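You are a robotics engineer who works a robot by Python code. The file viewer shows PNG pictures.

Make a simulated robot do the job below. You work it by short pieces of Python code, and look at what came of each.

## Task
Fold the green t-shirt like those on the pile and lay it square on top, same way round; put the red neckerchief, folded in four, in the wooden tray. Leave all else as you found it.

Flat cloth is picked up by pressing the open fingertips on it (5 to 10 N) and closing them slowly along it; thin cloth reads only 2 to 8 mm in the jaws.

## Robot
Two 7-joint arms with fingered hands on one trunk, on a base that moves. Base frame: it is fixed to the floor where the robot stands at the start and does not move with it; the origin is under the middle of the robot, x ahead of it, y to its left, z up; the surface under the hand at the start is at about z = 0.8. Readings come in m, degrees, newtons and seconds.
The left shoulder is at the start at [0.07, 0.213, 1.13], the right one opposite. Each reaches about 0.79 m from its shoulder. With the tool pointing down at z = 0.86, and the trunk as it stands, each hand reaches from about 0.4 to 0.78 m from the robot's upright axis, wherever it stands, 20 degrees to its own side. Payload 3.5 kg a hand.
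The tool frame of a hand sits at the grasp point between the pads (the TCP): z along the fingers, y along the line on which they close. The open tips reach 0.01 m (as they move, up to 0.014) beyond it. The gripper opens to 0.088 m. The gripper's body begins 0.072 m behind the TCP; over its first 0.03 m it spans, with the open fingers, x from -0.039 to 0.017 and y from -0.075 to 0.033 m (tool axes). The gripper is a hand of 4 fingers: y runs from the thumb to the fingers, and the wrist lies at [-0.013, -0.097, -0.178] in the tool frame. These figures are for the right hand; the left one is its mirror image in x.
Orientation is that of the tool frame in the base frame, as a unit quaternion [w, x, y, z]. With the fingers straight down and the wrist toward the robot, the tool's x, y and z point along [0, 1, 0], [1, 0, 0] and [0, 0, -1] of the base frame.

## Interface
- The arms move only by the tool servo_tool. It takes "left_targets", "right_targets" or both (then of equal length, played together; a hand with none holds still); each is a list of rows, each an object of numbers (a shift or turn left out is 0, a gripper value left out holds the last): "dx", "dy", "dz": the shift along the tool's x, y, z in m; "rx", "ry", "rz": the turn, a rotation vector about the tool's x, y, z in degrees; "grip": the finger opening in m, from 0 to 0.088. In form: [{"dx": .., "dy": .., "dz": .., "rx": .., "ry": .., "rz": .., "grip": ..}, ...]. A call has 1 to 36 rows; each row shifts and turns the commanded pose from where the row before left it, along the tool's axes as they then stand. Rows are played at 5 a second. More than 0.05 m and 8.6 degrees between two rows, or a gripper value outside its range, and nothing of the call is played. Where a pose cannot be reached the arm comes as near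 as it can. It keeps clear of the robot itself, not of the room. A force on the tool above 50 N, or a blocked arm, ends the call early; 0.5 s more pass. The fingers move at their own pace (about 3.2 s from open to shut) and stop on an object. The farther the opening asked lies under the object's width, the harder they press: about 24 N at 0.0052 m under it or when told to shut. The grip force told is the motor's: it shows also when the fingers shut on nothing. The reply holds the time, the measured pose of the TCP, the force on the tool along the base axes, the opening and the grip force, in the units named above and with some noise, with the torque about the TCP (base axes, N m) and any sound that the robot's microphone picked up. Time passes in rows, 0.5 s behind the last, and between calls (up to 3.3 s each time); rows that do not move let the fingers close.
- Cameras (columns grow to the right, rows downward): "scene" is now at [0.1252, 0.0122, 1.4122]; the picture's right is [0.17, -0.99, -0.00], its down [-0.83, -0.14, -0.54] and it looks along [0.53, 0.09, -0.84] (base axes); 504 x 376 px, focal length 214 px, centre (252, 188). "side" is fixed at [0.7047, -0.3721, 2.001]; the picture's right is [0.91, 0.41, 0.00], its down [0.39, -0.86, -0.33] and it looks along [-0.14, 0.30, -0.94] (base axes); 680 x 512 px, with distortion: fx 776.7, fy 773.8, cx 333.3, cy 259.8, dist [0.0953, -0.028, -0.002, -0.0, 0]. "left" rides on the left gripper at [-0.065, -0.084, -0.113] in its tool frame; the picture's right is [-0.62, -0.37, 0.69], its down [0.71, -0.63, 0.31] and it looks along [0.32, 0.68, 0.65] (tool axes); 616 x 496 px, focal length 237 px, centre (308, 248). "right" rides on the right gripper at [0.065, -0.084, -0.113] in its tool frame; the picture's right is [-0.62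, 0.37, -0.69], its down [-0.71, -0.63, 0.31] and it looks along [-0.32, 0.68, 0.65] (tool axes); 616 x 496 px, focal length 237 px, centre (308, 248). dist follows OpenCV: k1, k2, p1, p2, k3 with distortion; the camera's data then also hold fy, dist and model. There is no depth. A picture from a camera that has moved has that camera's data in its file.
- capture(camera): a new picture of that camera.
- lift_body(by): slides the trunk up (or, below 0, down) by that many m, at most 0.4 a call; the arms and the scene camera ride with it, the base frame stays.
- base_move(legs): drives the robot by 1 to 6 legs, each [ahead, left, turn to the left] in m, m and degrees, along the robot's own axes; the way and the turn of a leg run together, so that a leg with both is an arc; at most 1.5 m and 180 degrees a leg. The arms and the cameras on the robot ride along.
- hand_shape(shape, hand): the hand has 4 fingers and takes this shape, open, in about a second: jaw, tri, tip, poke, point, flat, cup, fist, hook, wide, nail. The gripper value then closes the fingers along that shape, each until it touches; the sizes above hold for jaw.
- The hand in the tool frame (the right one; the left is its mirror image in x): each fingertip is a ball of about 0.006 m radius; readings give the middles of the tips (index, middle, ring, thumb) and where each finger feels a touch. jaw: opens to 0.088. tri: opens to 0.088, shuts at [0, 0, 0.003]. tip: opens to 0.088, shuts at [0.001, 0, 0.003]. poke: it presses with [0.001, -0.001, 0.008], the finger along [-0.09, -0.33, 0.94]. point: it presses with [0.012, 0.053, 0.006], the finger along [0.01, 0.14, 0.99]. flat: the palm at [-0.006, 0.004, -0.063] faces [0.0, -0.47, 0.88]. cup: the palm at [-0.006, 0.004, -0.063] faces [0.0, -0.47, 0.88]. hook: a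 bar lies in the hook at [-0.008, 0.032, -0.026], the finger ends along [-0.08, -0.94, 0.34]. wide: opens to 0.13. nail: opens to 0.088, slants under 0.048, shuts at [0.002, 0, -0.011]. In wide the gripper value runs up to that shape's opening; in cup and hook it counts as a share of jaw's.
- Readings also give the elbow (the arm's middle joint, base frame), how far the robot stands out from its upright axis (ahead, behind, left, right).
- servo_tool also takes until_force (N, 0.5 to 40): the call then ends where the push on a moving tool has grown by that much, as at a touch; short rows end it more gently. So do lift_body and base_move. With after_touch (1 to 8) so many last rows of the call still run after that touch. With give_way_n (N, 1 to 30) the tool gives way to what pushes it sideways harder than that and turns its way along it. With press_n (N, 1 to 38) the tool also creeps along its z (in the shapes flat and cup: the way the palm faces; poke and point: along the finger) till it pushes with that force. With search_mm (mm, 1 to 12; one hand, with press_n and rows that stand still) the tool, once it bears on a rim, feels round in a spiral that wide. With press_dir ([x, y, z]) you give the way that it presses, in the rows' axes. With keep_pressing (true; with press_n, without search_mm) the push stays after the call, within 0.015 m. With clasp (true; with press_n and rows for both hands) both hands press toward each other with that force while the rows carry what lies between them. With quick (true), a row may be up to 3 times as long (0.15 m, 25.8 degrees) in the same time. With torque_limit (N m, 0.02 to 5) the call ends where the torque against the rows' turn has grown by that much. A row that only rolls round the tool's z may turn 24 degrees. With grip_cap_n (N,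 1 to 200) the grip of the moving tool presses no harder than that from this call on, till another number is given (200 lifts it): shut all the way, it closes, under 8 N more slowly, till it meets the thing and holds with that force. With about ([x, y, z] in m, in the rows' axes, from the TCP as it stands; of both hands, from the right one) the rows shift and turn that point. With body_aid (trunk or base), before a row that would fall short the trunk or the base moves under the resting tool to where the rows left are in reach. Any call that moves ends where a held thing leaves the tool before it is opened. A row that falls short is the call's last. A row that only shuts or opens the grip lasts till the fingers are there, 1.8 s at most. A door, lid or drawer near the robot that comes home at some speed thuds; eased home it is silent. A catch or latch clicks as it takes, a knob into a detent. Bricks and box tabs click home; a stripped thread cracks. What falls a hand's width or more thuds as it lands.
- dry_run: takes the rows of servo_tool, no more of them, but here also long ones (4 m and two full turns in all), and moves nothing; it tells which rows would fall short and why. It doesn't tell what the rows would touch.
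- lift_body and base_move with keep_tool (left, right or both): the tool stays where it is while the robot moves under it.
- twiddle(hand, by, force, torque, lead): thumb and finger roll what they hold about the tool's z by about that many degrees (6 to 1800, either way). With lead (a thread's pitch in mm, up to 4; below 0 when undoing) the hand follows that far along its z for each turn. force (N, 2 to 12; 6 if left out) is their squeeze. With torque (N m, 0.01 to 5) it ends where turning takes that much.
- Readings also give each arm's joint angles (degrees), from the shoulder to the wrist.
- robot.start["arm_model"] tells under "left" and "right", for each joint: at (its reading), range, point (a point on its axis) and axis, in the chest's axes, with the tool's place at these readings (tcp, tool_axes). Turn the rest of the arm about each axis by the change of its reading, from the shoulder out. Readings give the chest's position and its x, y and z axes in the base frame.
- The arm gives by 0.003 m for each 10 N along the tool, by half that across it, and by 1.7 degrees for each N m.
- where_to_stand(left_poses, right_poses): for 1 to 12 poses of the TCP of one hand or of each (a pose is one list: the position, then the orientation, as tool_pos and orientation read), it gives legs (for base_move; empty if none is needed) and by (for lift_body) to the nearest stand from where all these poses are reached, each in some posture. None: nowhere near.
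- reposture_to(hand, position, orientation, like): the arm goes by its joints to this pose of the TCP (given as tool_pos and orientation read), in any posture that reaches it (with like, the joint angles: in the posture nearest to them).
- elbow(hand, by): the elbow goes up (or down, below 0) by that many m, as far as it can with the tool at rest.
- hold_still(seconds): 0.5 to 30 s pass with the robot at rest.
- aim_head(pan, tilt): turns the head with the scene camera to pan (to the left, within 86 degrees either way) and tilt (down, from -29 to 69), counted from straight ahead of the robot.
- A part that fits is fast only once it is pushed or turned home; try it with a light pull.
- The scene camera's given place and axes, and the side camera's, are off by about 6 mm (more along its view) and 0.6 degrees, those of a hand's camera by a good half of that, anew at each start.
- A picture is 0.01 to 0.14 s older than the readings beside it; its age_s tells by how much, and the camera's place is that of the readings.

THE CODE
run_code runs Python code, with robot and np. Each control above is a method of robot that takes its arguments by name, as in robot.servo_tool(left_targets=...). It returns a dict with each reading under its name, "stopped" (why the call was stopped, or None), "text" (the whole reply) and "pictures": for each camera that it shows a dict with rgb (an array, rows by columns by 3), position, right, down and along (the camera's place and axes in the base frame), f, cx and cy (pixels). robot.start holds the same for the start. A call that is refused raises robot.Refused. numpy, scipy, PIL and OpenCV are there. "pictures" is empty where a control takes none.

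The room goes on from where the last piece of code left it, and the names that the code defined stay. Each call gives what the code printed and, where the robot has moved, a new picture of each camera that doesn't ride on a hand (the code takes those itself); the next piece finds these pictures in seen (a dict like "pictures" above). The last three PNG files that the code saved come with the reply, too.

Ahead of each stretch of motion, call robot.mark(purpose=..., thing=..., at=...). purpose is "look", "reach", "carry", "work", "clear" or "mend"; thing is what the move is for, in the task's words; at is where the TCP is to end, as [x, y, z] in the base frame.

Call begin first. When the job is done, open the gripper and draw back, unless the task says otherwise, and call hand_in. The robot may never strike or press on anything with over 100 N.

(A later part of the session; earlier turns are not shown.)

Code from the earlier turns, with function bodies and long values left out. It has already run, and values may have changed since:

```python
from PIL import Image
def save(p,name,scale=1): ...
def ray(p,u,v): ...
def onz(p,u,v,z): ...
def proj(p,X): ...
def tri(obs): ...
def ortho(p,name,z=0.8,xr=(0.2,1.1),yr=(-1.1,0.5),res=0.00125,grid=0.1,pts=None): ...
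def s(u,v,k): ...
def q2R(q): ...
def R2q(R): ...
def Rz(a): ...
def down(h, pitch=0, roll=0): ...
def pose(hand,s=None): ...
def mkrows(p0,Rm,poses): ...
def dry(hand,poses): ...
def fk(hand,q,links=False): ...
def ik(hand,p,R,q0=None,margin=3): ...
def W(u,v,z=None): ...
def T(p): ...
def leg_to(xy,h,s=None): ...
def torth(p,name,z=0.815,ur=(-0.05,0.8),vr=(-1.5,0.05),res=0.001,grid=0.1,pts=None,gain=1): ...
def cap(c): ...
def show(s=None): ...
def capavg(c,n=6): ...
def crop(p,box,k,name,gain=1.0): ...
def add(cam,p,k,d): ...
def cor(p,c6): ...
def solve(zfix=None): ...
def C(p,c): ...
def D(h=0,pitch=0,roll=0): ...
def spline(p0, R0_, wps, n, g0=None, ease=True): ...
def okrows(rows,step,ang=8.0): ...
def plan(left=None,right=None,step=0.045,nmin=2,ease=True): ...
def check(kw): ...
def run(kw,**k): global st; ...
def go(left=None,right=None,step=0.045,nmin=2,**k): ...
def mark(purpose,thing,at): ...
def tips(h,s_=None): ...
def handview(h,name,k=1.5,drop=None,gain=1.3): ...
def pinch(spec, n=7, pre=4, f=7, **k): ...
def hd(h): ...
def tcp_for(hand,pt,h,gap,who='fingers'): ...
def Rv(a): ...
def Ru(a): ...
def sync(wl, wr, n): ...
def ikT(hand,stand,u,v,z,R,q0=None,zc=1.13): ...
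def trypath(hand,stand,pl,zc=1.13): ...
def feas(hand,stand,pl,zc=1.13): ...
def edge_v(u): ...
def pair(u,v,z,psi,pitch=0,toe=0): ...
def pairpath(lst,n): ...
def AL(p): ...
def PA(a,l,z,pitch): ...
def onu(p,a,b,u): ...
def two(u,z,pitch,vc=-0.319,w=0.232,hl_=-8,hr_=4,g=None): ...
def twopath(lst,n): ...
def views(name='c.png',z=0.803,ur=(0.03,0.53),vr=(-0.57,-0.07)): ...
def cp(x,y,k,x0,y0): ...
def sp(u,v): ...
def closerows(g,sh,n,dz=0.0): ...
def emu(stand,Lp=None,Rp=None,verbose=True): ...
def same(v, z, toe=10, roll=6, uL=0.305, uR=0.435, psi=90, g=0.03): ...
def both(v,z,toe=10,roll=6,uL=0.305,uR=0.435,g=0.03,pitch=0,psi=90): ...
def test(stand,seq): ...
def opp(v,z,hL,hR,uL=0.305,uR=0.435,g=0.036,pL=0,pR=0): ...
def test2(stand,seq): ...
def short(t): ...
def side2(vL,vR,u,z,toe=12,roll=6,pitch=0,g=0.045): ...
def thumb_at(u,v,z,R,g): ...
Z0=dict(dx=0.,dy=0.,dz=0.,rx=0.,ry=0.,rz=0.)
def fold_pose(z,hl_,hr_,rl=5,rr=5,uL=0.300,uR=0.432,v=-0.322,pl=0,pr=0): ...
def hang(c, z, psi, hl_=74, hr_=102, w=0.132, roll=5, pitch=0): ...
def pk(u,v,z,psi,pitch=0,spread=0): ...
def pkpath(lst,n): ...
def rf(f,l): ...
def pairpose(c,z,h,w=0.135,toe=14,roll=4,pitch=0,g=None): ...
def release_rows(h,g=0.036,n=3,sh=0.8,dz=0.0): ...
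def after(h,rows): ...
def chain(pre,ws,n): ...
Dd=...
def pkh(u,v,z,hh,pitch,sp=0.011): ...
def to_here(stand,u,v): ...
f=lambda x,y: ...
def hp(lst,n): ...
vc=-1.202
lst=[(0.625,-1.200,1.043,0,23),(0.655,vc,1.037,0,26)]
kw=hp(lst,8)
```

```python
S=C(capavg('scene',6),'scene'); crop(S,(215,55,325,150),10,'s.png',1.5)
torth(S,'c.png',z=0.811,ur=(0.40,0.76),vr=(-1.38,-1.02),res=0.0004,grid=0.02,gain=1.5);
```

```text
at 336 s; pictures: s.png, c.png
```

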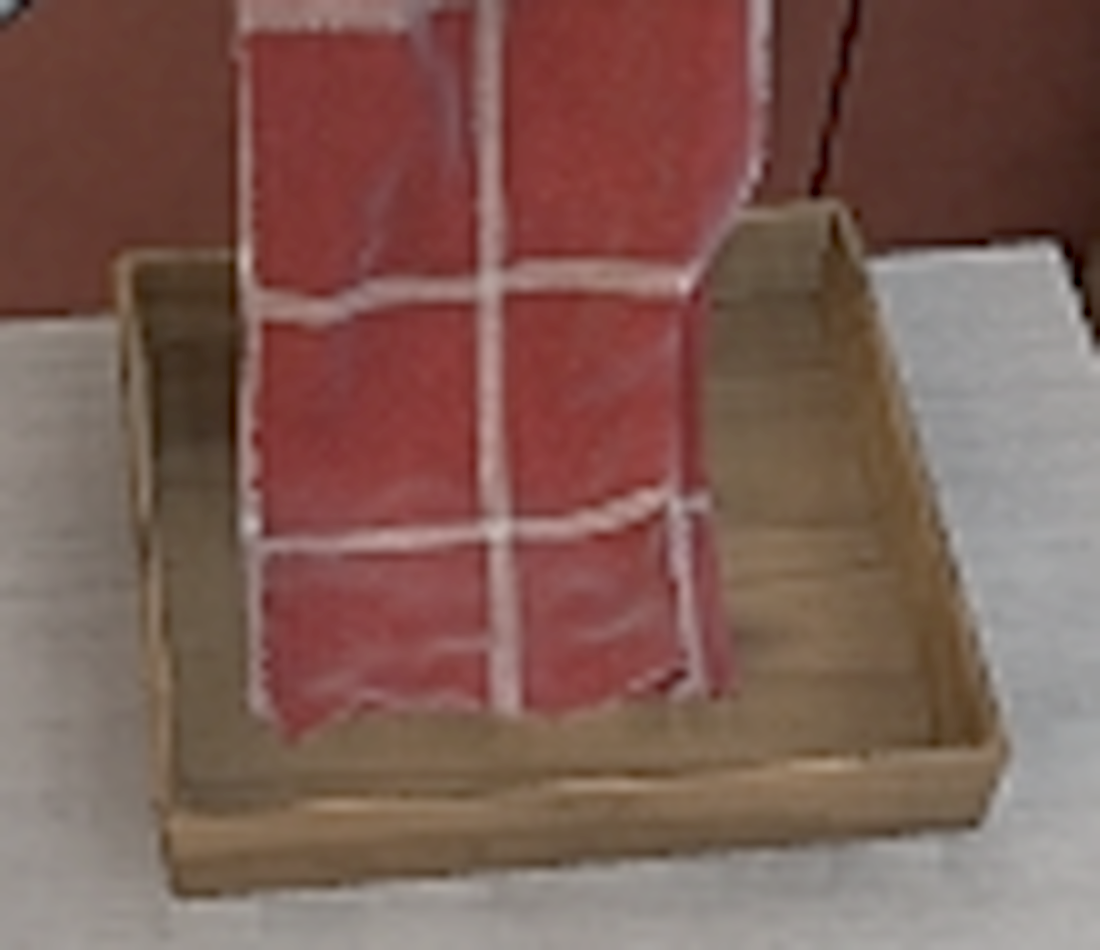

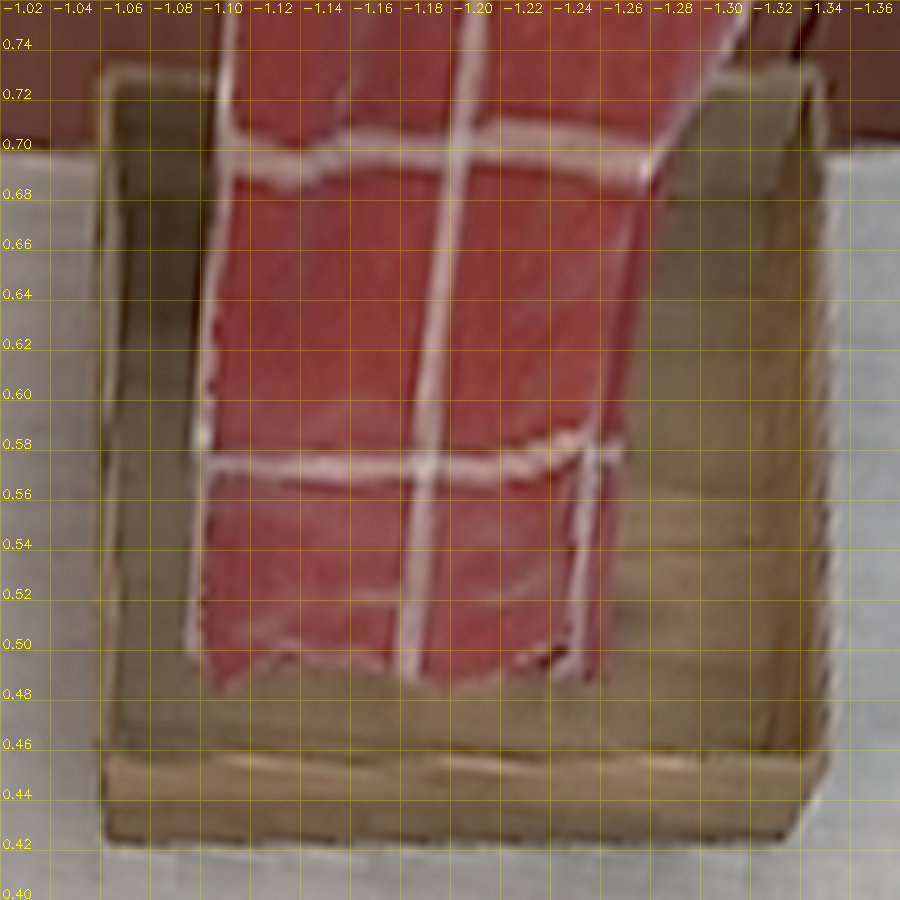

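```python
lst=[(0.663,-1.201,1.005,-1,26),(0.655,-1.199,0.975,-2,24),(0.612,-1.195,0.940,-3,16),(0.565,-1.191,0.895,-3,8),(0.532,-1.188,0.853,-3,2),(0.522,-1.187,0.840,-3,0)]
kw=hp(lst,24)
if check(kw):
    mark('work','red neckerchief',pkh(*lst[-1])[1][0])
    run(kw)
    S=C(capavg('scene',5),'scene'); crop(S,(215,55,325,150),10,'s.png',1.5)
    Lc=handview('left','l.png'); Rc=handview('right','r.png')
```

```text
t 342.0 stopped None base [-0.13  -1.076] -5.6 chest z 1.1195
left [ 0.5276 -1.1176] z 0.8371 head -9.8 tilt 6.3 F [0.1, -0.4, -0.5] gap 0.0089 gf 11.5 q [106.4, -0.8, 38.7, 67.8, 28.6, 5.3, -14.1]
right [ 0.5191 -1.2545] z 0.841 head 16.1 tilt 6.1 F [-0.2, 0.3, -0.1] gap 0.0044 gf 11.9 q [105.7, 19.1, 40.5, 71.7, 15.4, -3.2, -44.8]
at 342 s; pictures: scene, side, s.png, l.png, r.png
```

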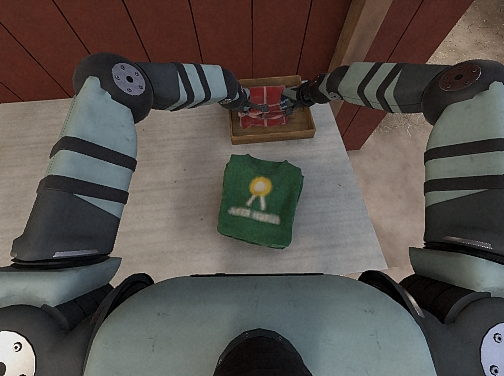

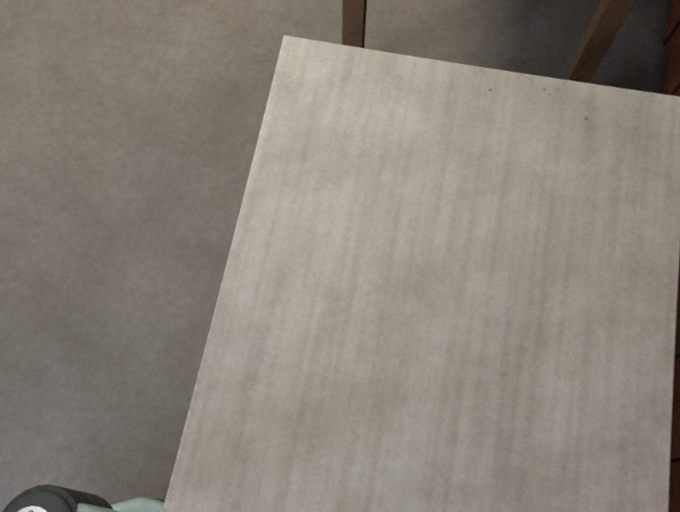

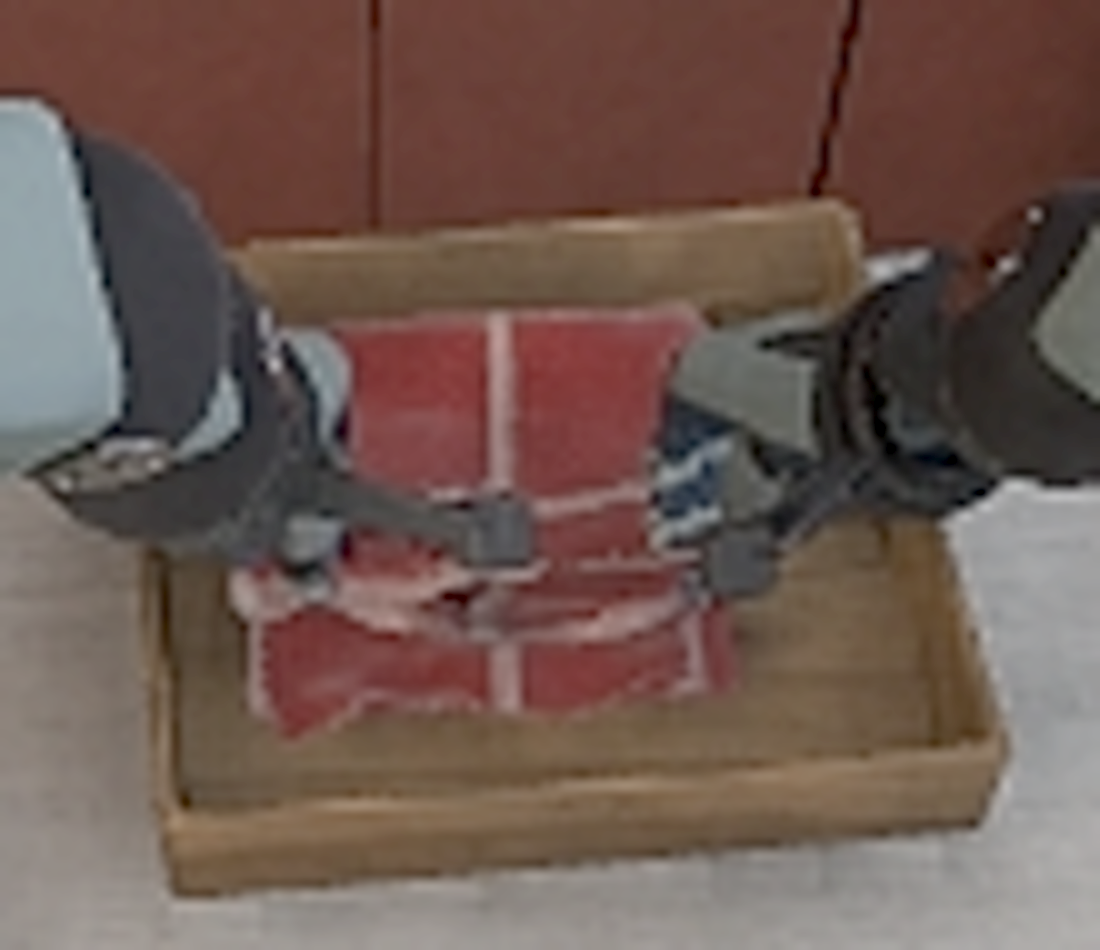

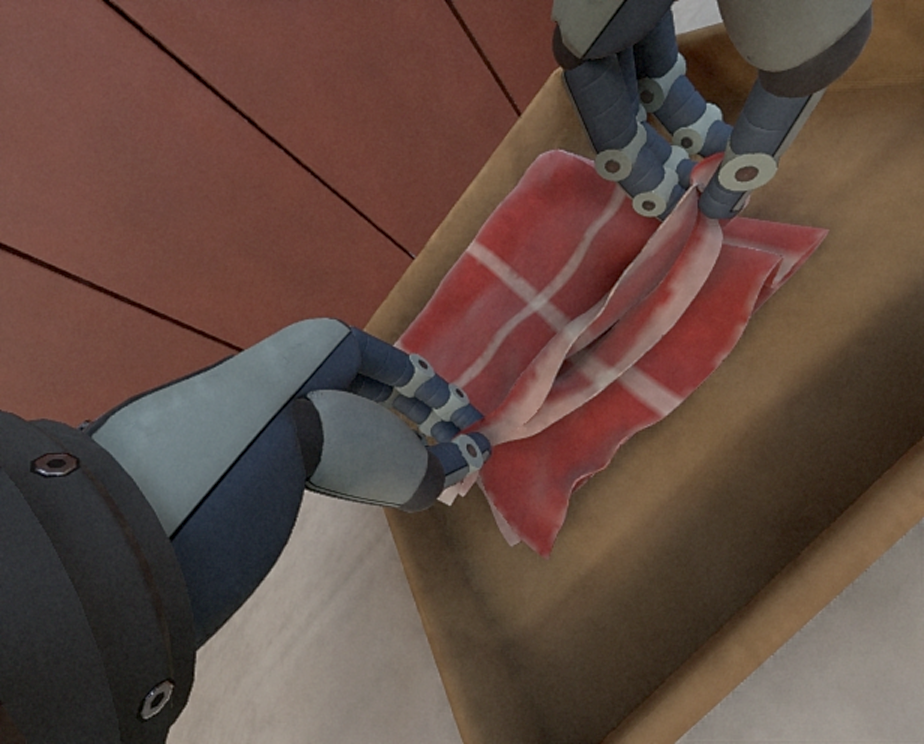

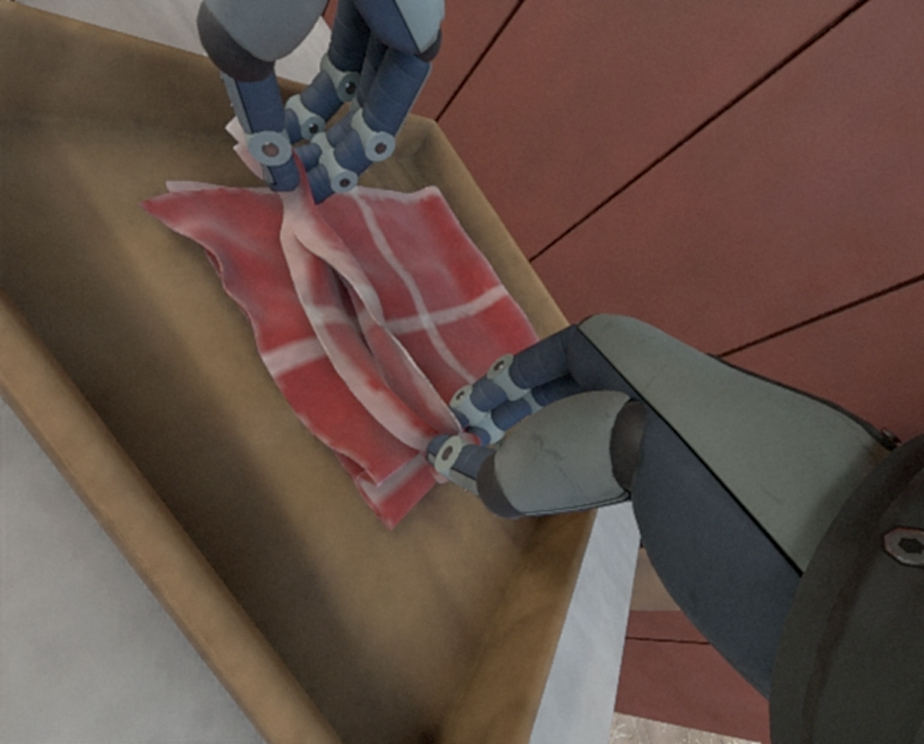

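```python
Lc=C(capavg('left',3),'left'); Rc=C(capavg('right',3),'right')
for nm,l_,r_ in (('top edge A2',(602,386),(314,319)),('lower end',(675,410),(268,364)),('top quarter',(537,305),(428,322)),('fold',(470,246),(503,288)),('lower left corner',(546,555),(142,205)),('lower right corner',(828,231),(392,529)),('bottom left corner',(514,546),(166,183))):
    X,r=tri([(Lc,l_[0]/1.5,l_[1]/1.5),(Rc,r_[0]/1.5,r_[1]/1.5)]); print(nm,np.round(T(X),3),round(X[2],3),r)
a=np.hstack([crop(Lc,(260,80,560,380),2.5,None,1.3),crop(Rc,(80,60,380,360),2.5,None,1.3)]); Image.fromarray(a).save('z.png')
print(np.round([np.r_[T(t),t[2]] for h in ('left','right') for t in tips(h)],4))
```

```text
top edge A2 [ 0.521 -1.172] 0.807 [0.0003, 0.0003]
lower end [ 0.494 -1.182] 0.799 [0.0003, 0.0003]
top quarter [ 0.616 -1.194] 0.785 [0.0013, 0.0013]
fold [ 0.686 -1.201] 0.815 [0.0007, 0.0007]
lower left corner [ 0.492 -1.1  ] 0.797 [0.0008, 0.0008]
lower right corner [ 0.503 -1.277] 0.786 [0.0002, 0.0002]
bottom left corner [ 0.505 -1.089] 0.798 [0.0002, 0.0002]
[[ 0.536  -1.1232  0.8349]
 [ 0.5373 -1.1105  0.8346]
 [ 0.537  -1.0958  0.8353]
 [ 0.5245 -1.1181  0.8364]
 [ 0.5257 -1.2477  0.8392]
 [ 0.5291 -1.2605  0.8378]
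 [ 0.5272 -1.2757  0.839 ]
 [ 0.5154 -1.2537  0.8396]]
at 342 s; pictures: z.png
```

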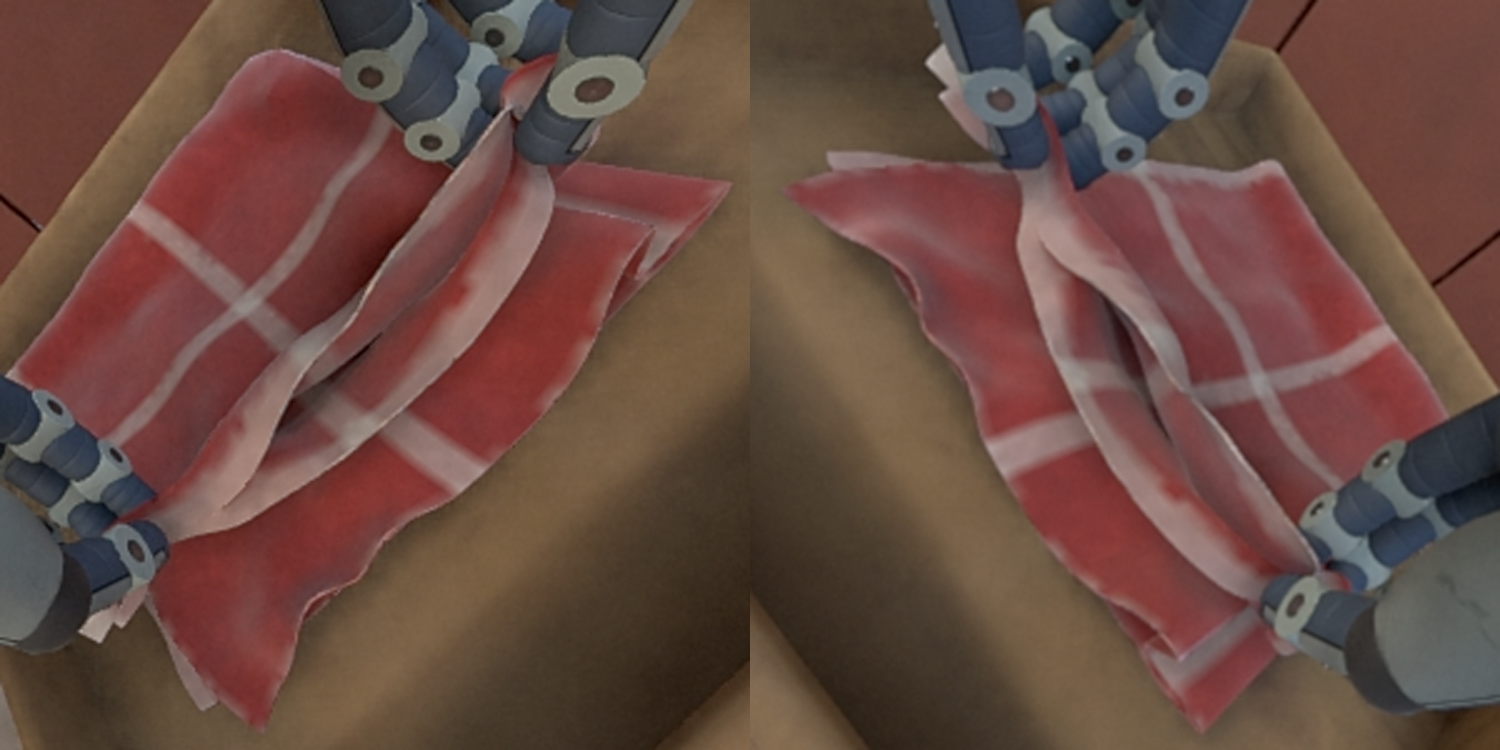

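```python
kw=hp([(0.511,-1.189,0.8265,-2,0)],4)
for h in ('left','right'): kw[h+'_targets']+=release_rows(h,0.030,4,-0.9,0.0)+[dict(Z0)]
if check(kw):
    mark('work','red neckerchief',pkh(0.50,-1.189,0.8265,-2,0)[1][0])
    run(kw); print(np.round([np.r_[T(t),t[2]] for h in ('left','right') for t in tips(h)],4))
    Lc=C(capavg('left',2),'left'); Rc=C(capavg('right',2),'right')
    a=np.hstack([crop(Lc,(260,80,560,380),2.5,None,1.3),crop(Rc,(80,60,380,360),2.5,None,1.3)]); Image.fromarray(a).save('z.png')
    S=C(capavg('scene',5),'scene'); crop(S,(215,55,325,150),10,'s.png',1.5)
```

```text
t 344.3 stopped None base [-0.13  -1.076] -5.6 chest z 1.1195
left [ 0.5033 -1.1197] z 0.824 head -8.8 tilt 6.6 F [0.3, 0.0, -0.6] gap 0.0285 gf 0.1 q [106.9, -0.1, 39.3, 74.5, 29.8, 10.7, -10.5]
right [ 0.4971 -1.2613] z 0.8269 head 16.9 tilt 6.2 F [0.3, -0.1, 0.2] gap 0.0292 gf 0.1 q [106.2, 22.2, 39.1, 78.0, 13.3, 0.5, -46.1]
[[ 0.5234 -1.1281  0.823 ]
 [ 0.5253 -1.1146  0.8217]
 [ 0.5281 -1.1004  0.8232]
 [ 0.4834 -1.1168  0.8202]
 [ 0.5155 -1.2499  0.8256]
 [ 0.5199 -1.2631  0.824 ]
 [ 0.5242 -1.2768  0.8272]
 [ 0.4757 -1.2675  0.8229]]
at 344 s; pictures: scene, side, z.png, s.png
```

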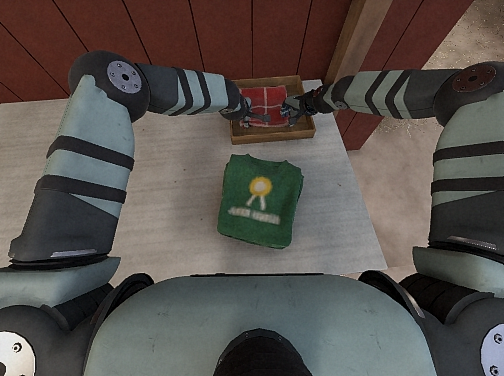

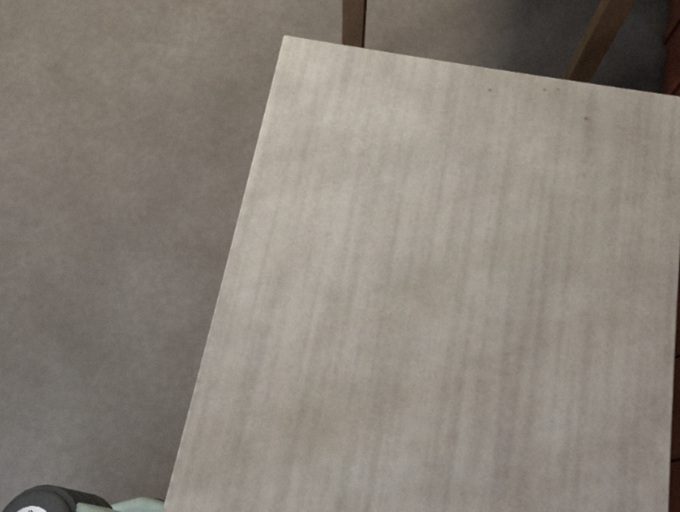

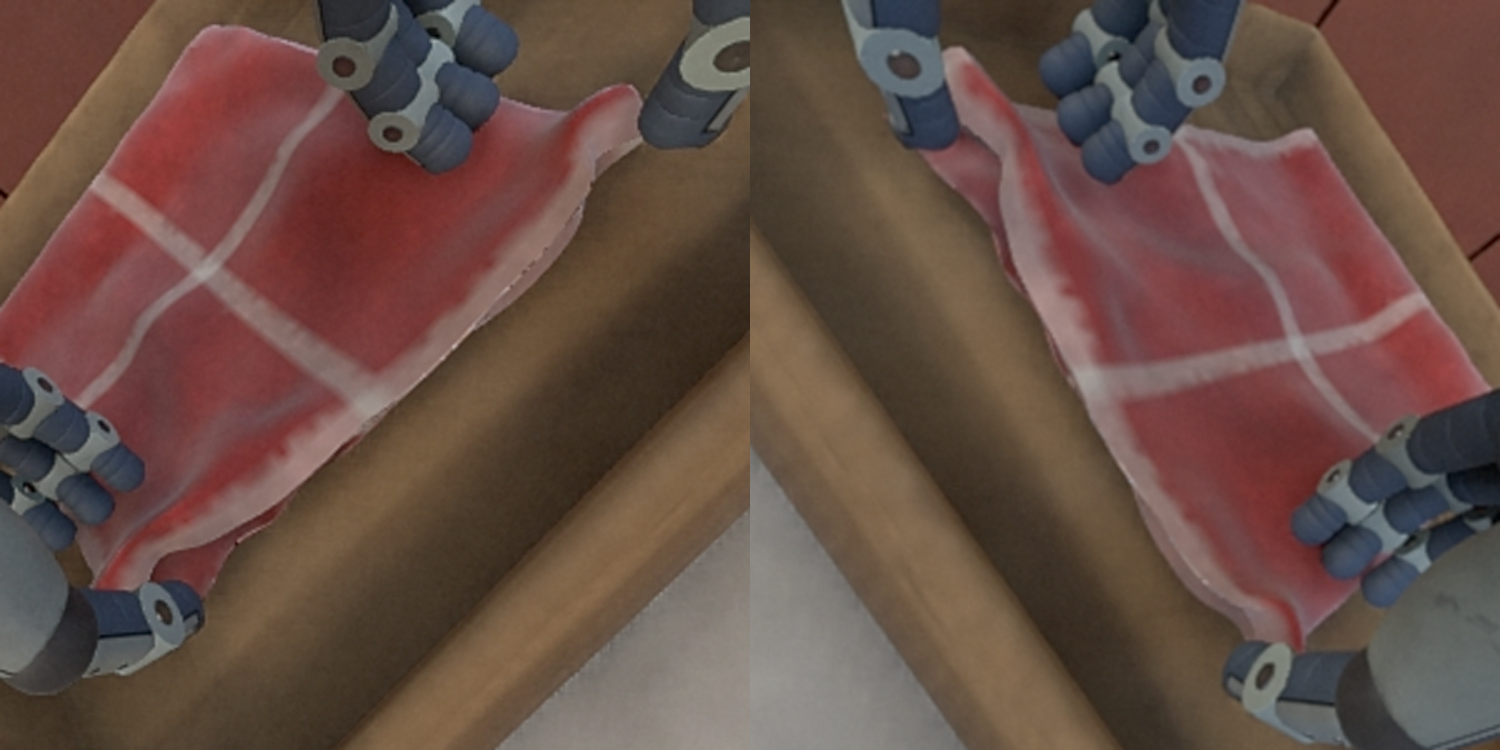

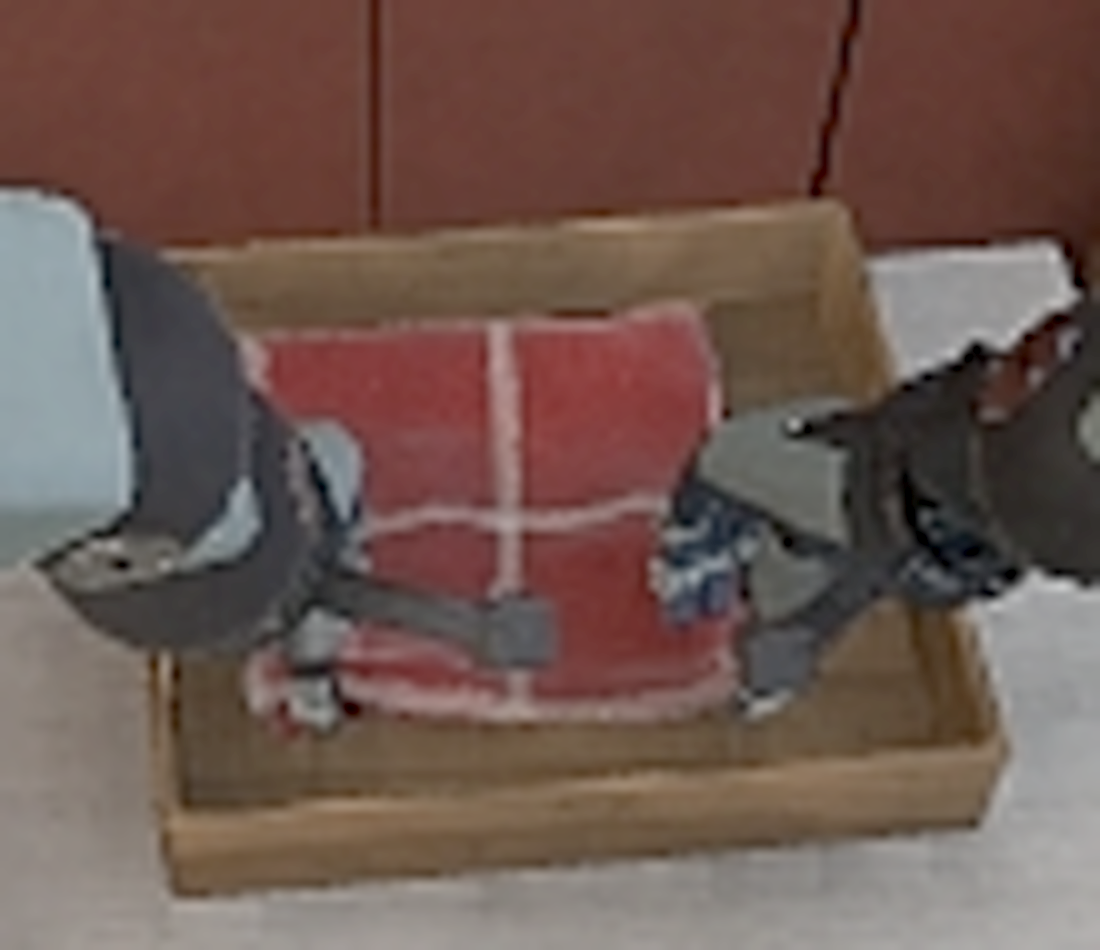

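```python
pre={h:release_rows(h,0.040,2,-0.9,-0.004) for h in ('left','right')}
ws={'left':[(W(0.494,-1.118,0.862),D(-9,4,-5),0.04),(W(0.475,-1.095,0.925),D(-8,4,-4),0.05)],
    'right':[(W(0.488,-1.263,0.865),D(16,4,5),0.04),(W(0.470,-1.288,0.928),D(12,4,4),0.05)]}
kw=chain(pre,ws,6)
if check(kw):
    mark('clear','red neckerchief',ws['right'][-1][0])
    run(kw)
    Lc=handview('left','l.png'); Rc=handview('right','r.png')
    S=C(capavg('scene',5),'scene'); crop(S,(215,55,325,150),10,'s.png',1.5)
```

```text
t 346.4 stopped None base [-0.13  -1.076] -5.6 chest z 1.1201
left [ 0.4745 -1.0948] z 0.9251 head -8.1 tilt 5.6 F [-0.2, -0.1, -0.6] gap 0.0477 gf 0.1 q [123.0, 7.1, 44.6, 90.7, 38.6, 7.9, -6.9]
right [ 0.4701 -1.2887] z 0.9281 head 12.0 tilt 5.8 F [0.1, 0.4, 0.4] gap 0.0485 gf 0.0 q [122.9, 29.7, 40.6, 91.7, 24.8, -0.3, -40.6]
at 346 s; pictures: scene, side, l.png, r.png, s.png
```

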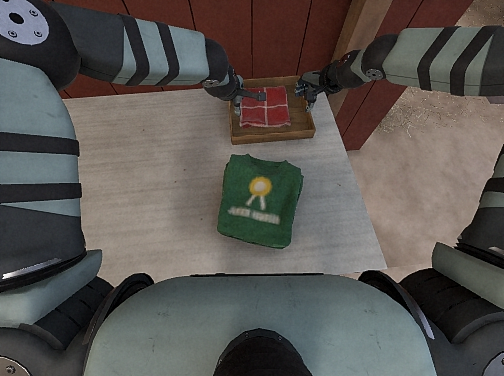

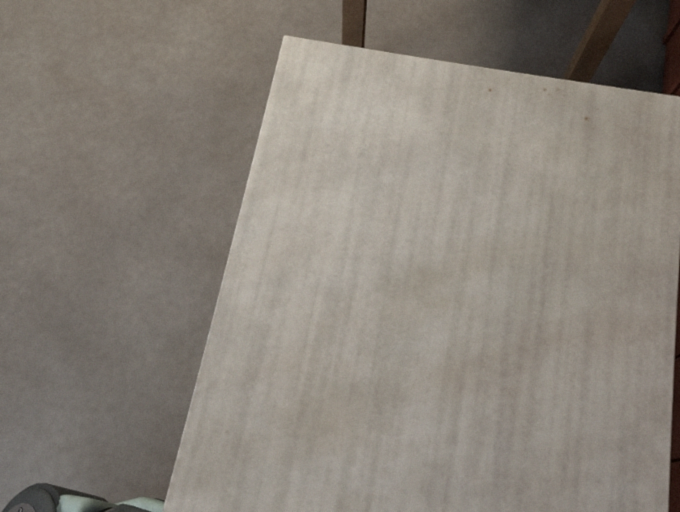

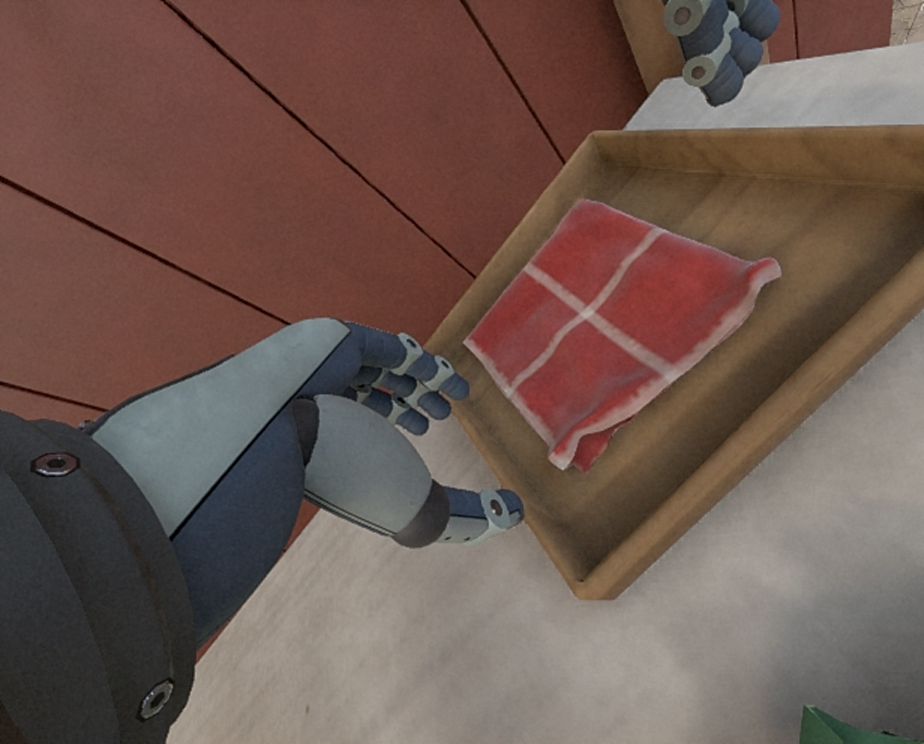

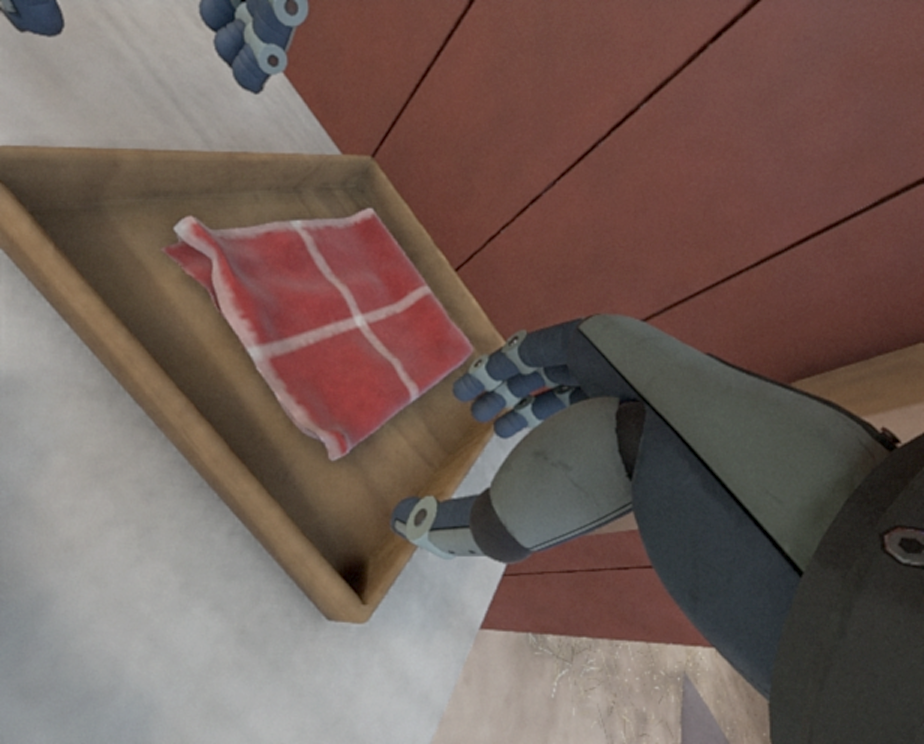

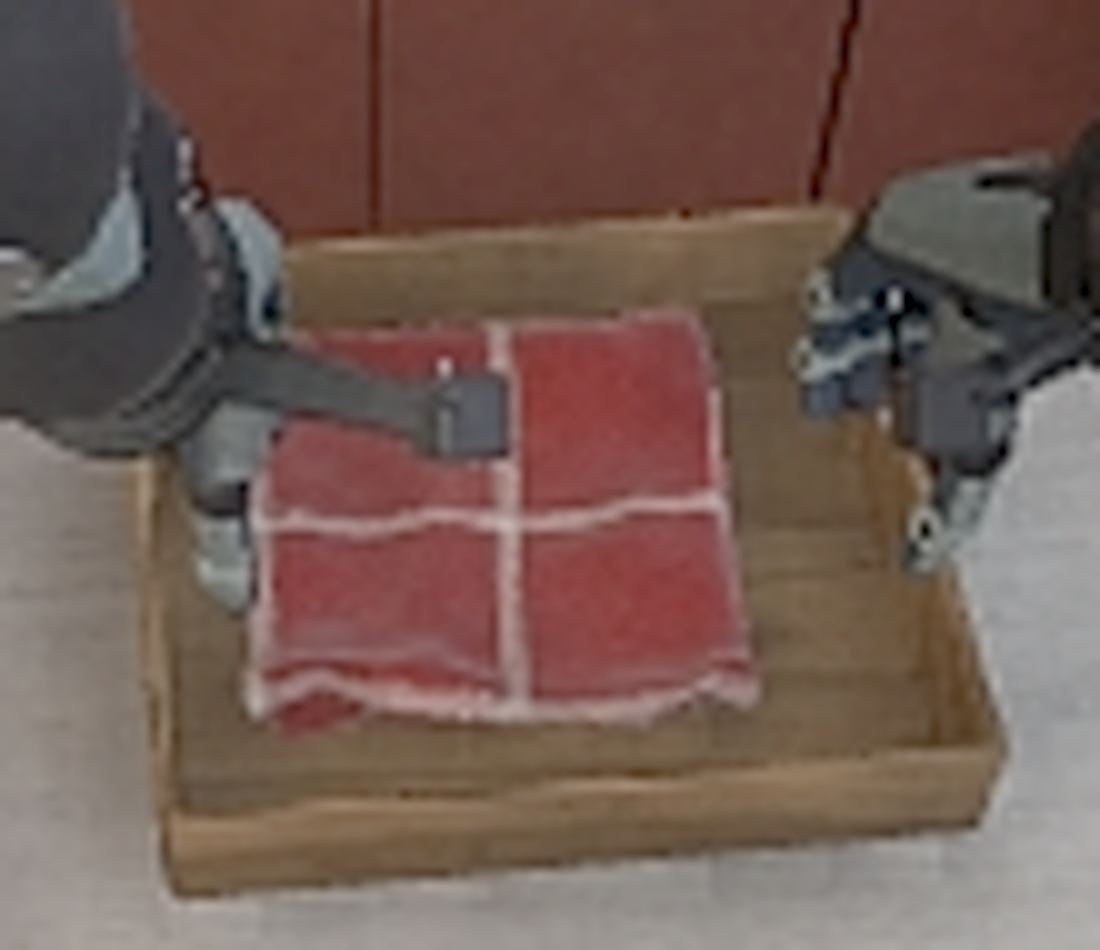

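```python
Lw=[(W(0.43,-1.02,0.985),D(-10,5,-2),0.088),(W(0.37,-0.92,1.03),D(-12,5,0),0.088)]
Rw=[(W(0.42,-1.32,0.99),D(6,5,2),0.088),(W(0.35,-1.37,1.03),D(0,5,0),0.088)]
kw=sync(Lw,Rw,10)
if check(kw):
    mark('clear','red neckerchief',Rw[-1][0])
    run(kw)
    S=C(capavg('scene',6),'scene')
    a=torth(S,None,z=0.815,ur=(0.38,0.76),vr=(-1.39,-1.01),res=0.0005,grid=0.05,gain=1.5)
    b=torth(S,None,z=0.862,ur=(0.02,0.40),vr=(-1.32,-0.94),res=0.0005,grid=0.05,gain=1.6,pts=[(0.335,-1.057),(0.283,-1.245),(0.135,-1.007),(0.083,-1.18)])
    Image.fromarray(np.hstack([a,b])).save('c.png')
    Lc=handview('left','l.png'); Rc=handview('right','r.png')
```

```text
t 349.6 stopped None base [-0.13  -1.076] -5.6 chest z 1.1195
left [ 0.3698 -0.9194] z 1.0295 head -12.0 tilt 5.2 F [0.0, -0.3, -0.3] gap 0.0851 gf 0.1 q [156.7, 41.4, 35.9, 126.9, 45.0, 4.3, -20.6]
right [ 0.3498 -1.3701] z 1.0291 head 0.2 tilt 5.2 F [-0.2, -0.2, 0.1] gap 0.0881 gf 0.0 q [154.4, 48.1, 35.5, 120.3, 46.9, 2.8, -31.1]
at 350 s; pictures: scene, side, c.png, l.png, r.png
```

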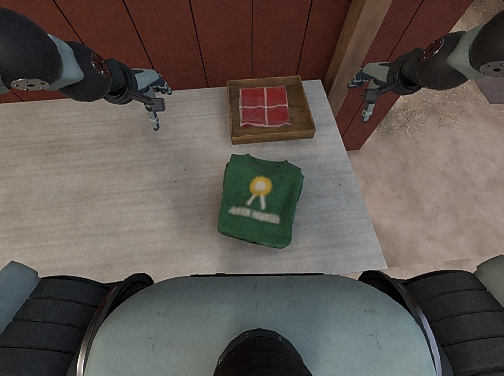

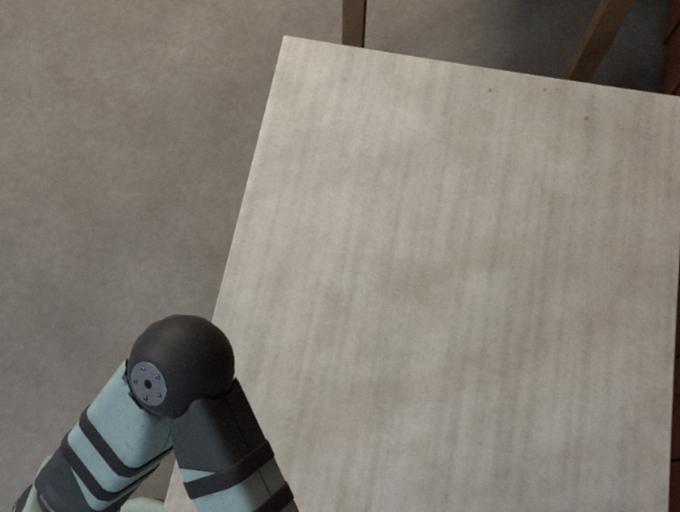

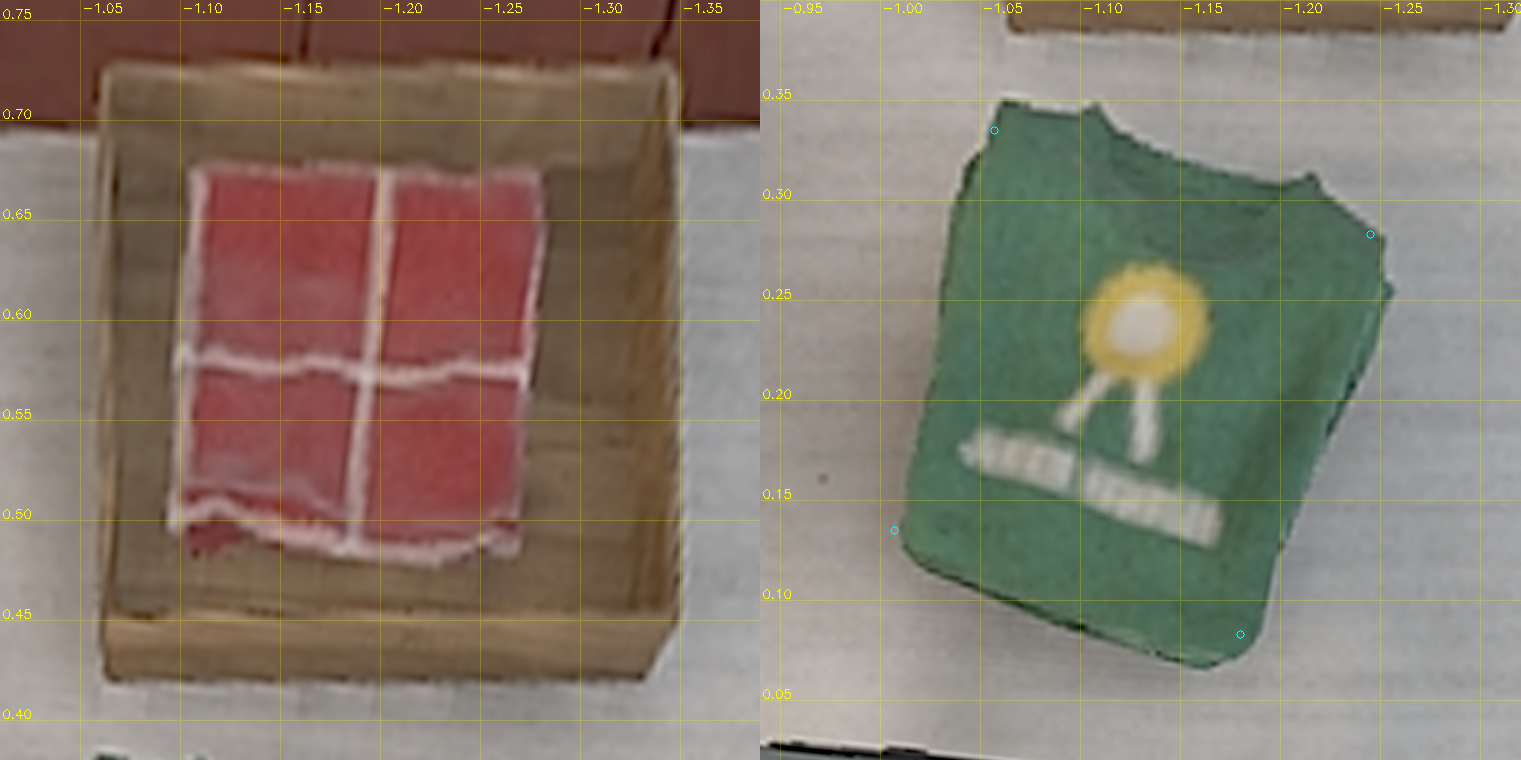

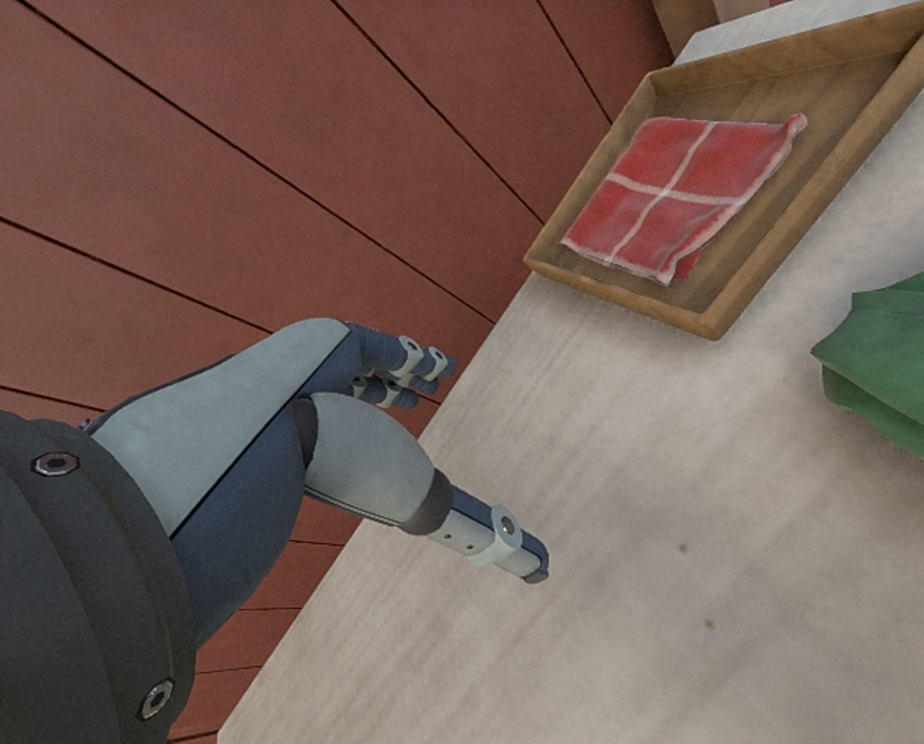

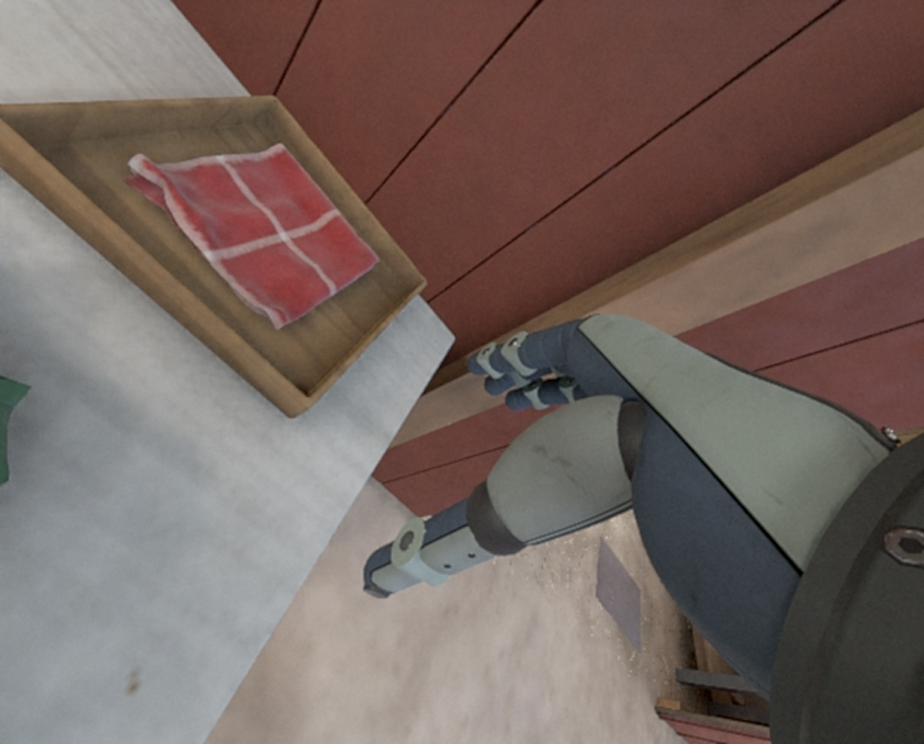

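Request:
hand_in()

```text
Handed in.
```

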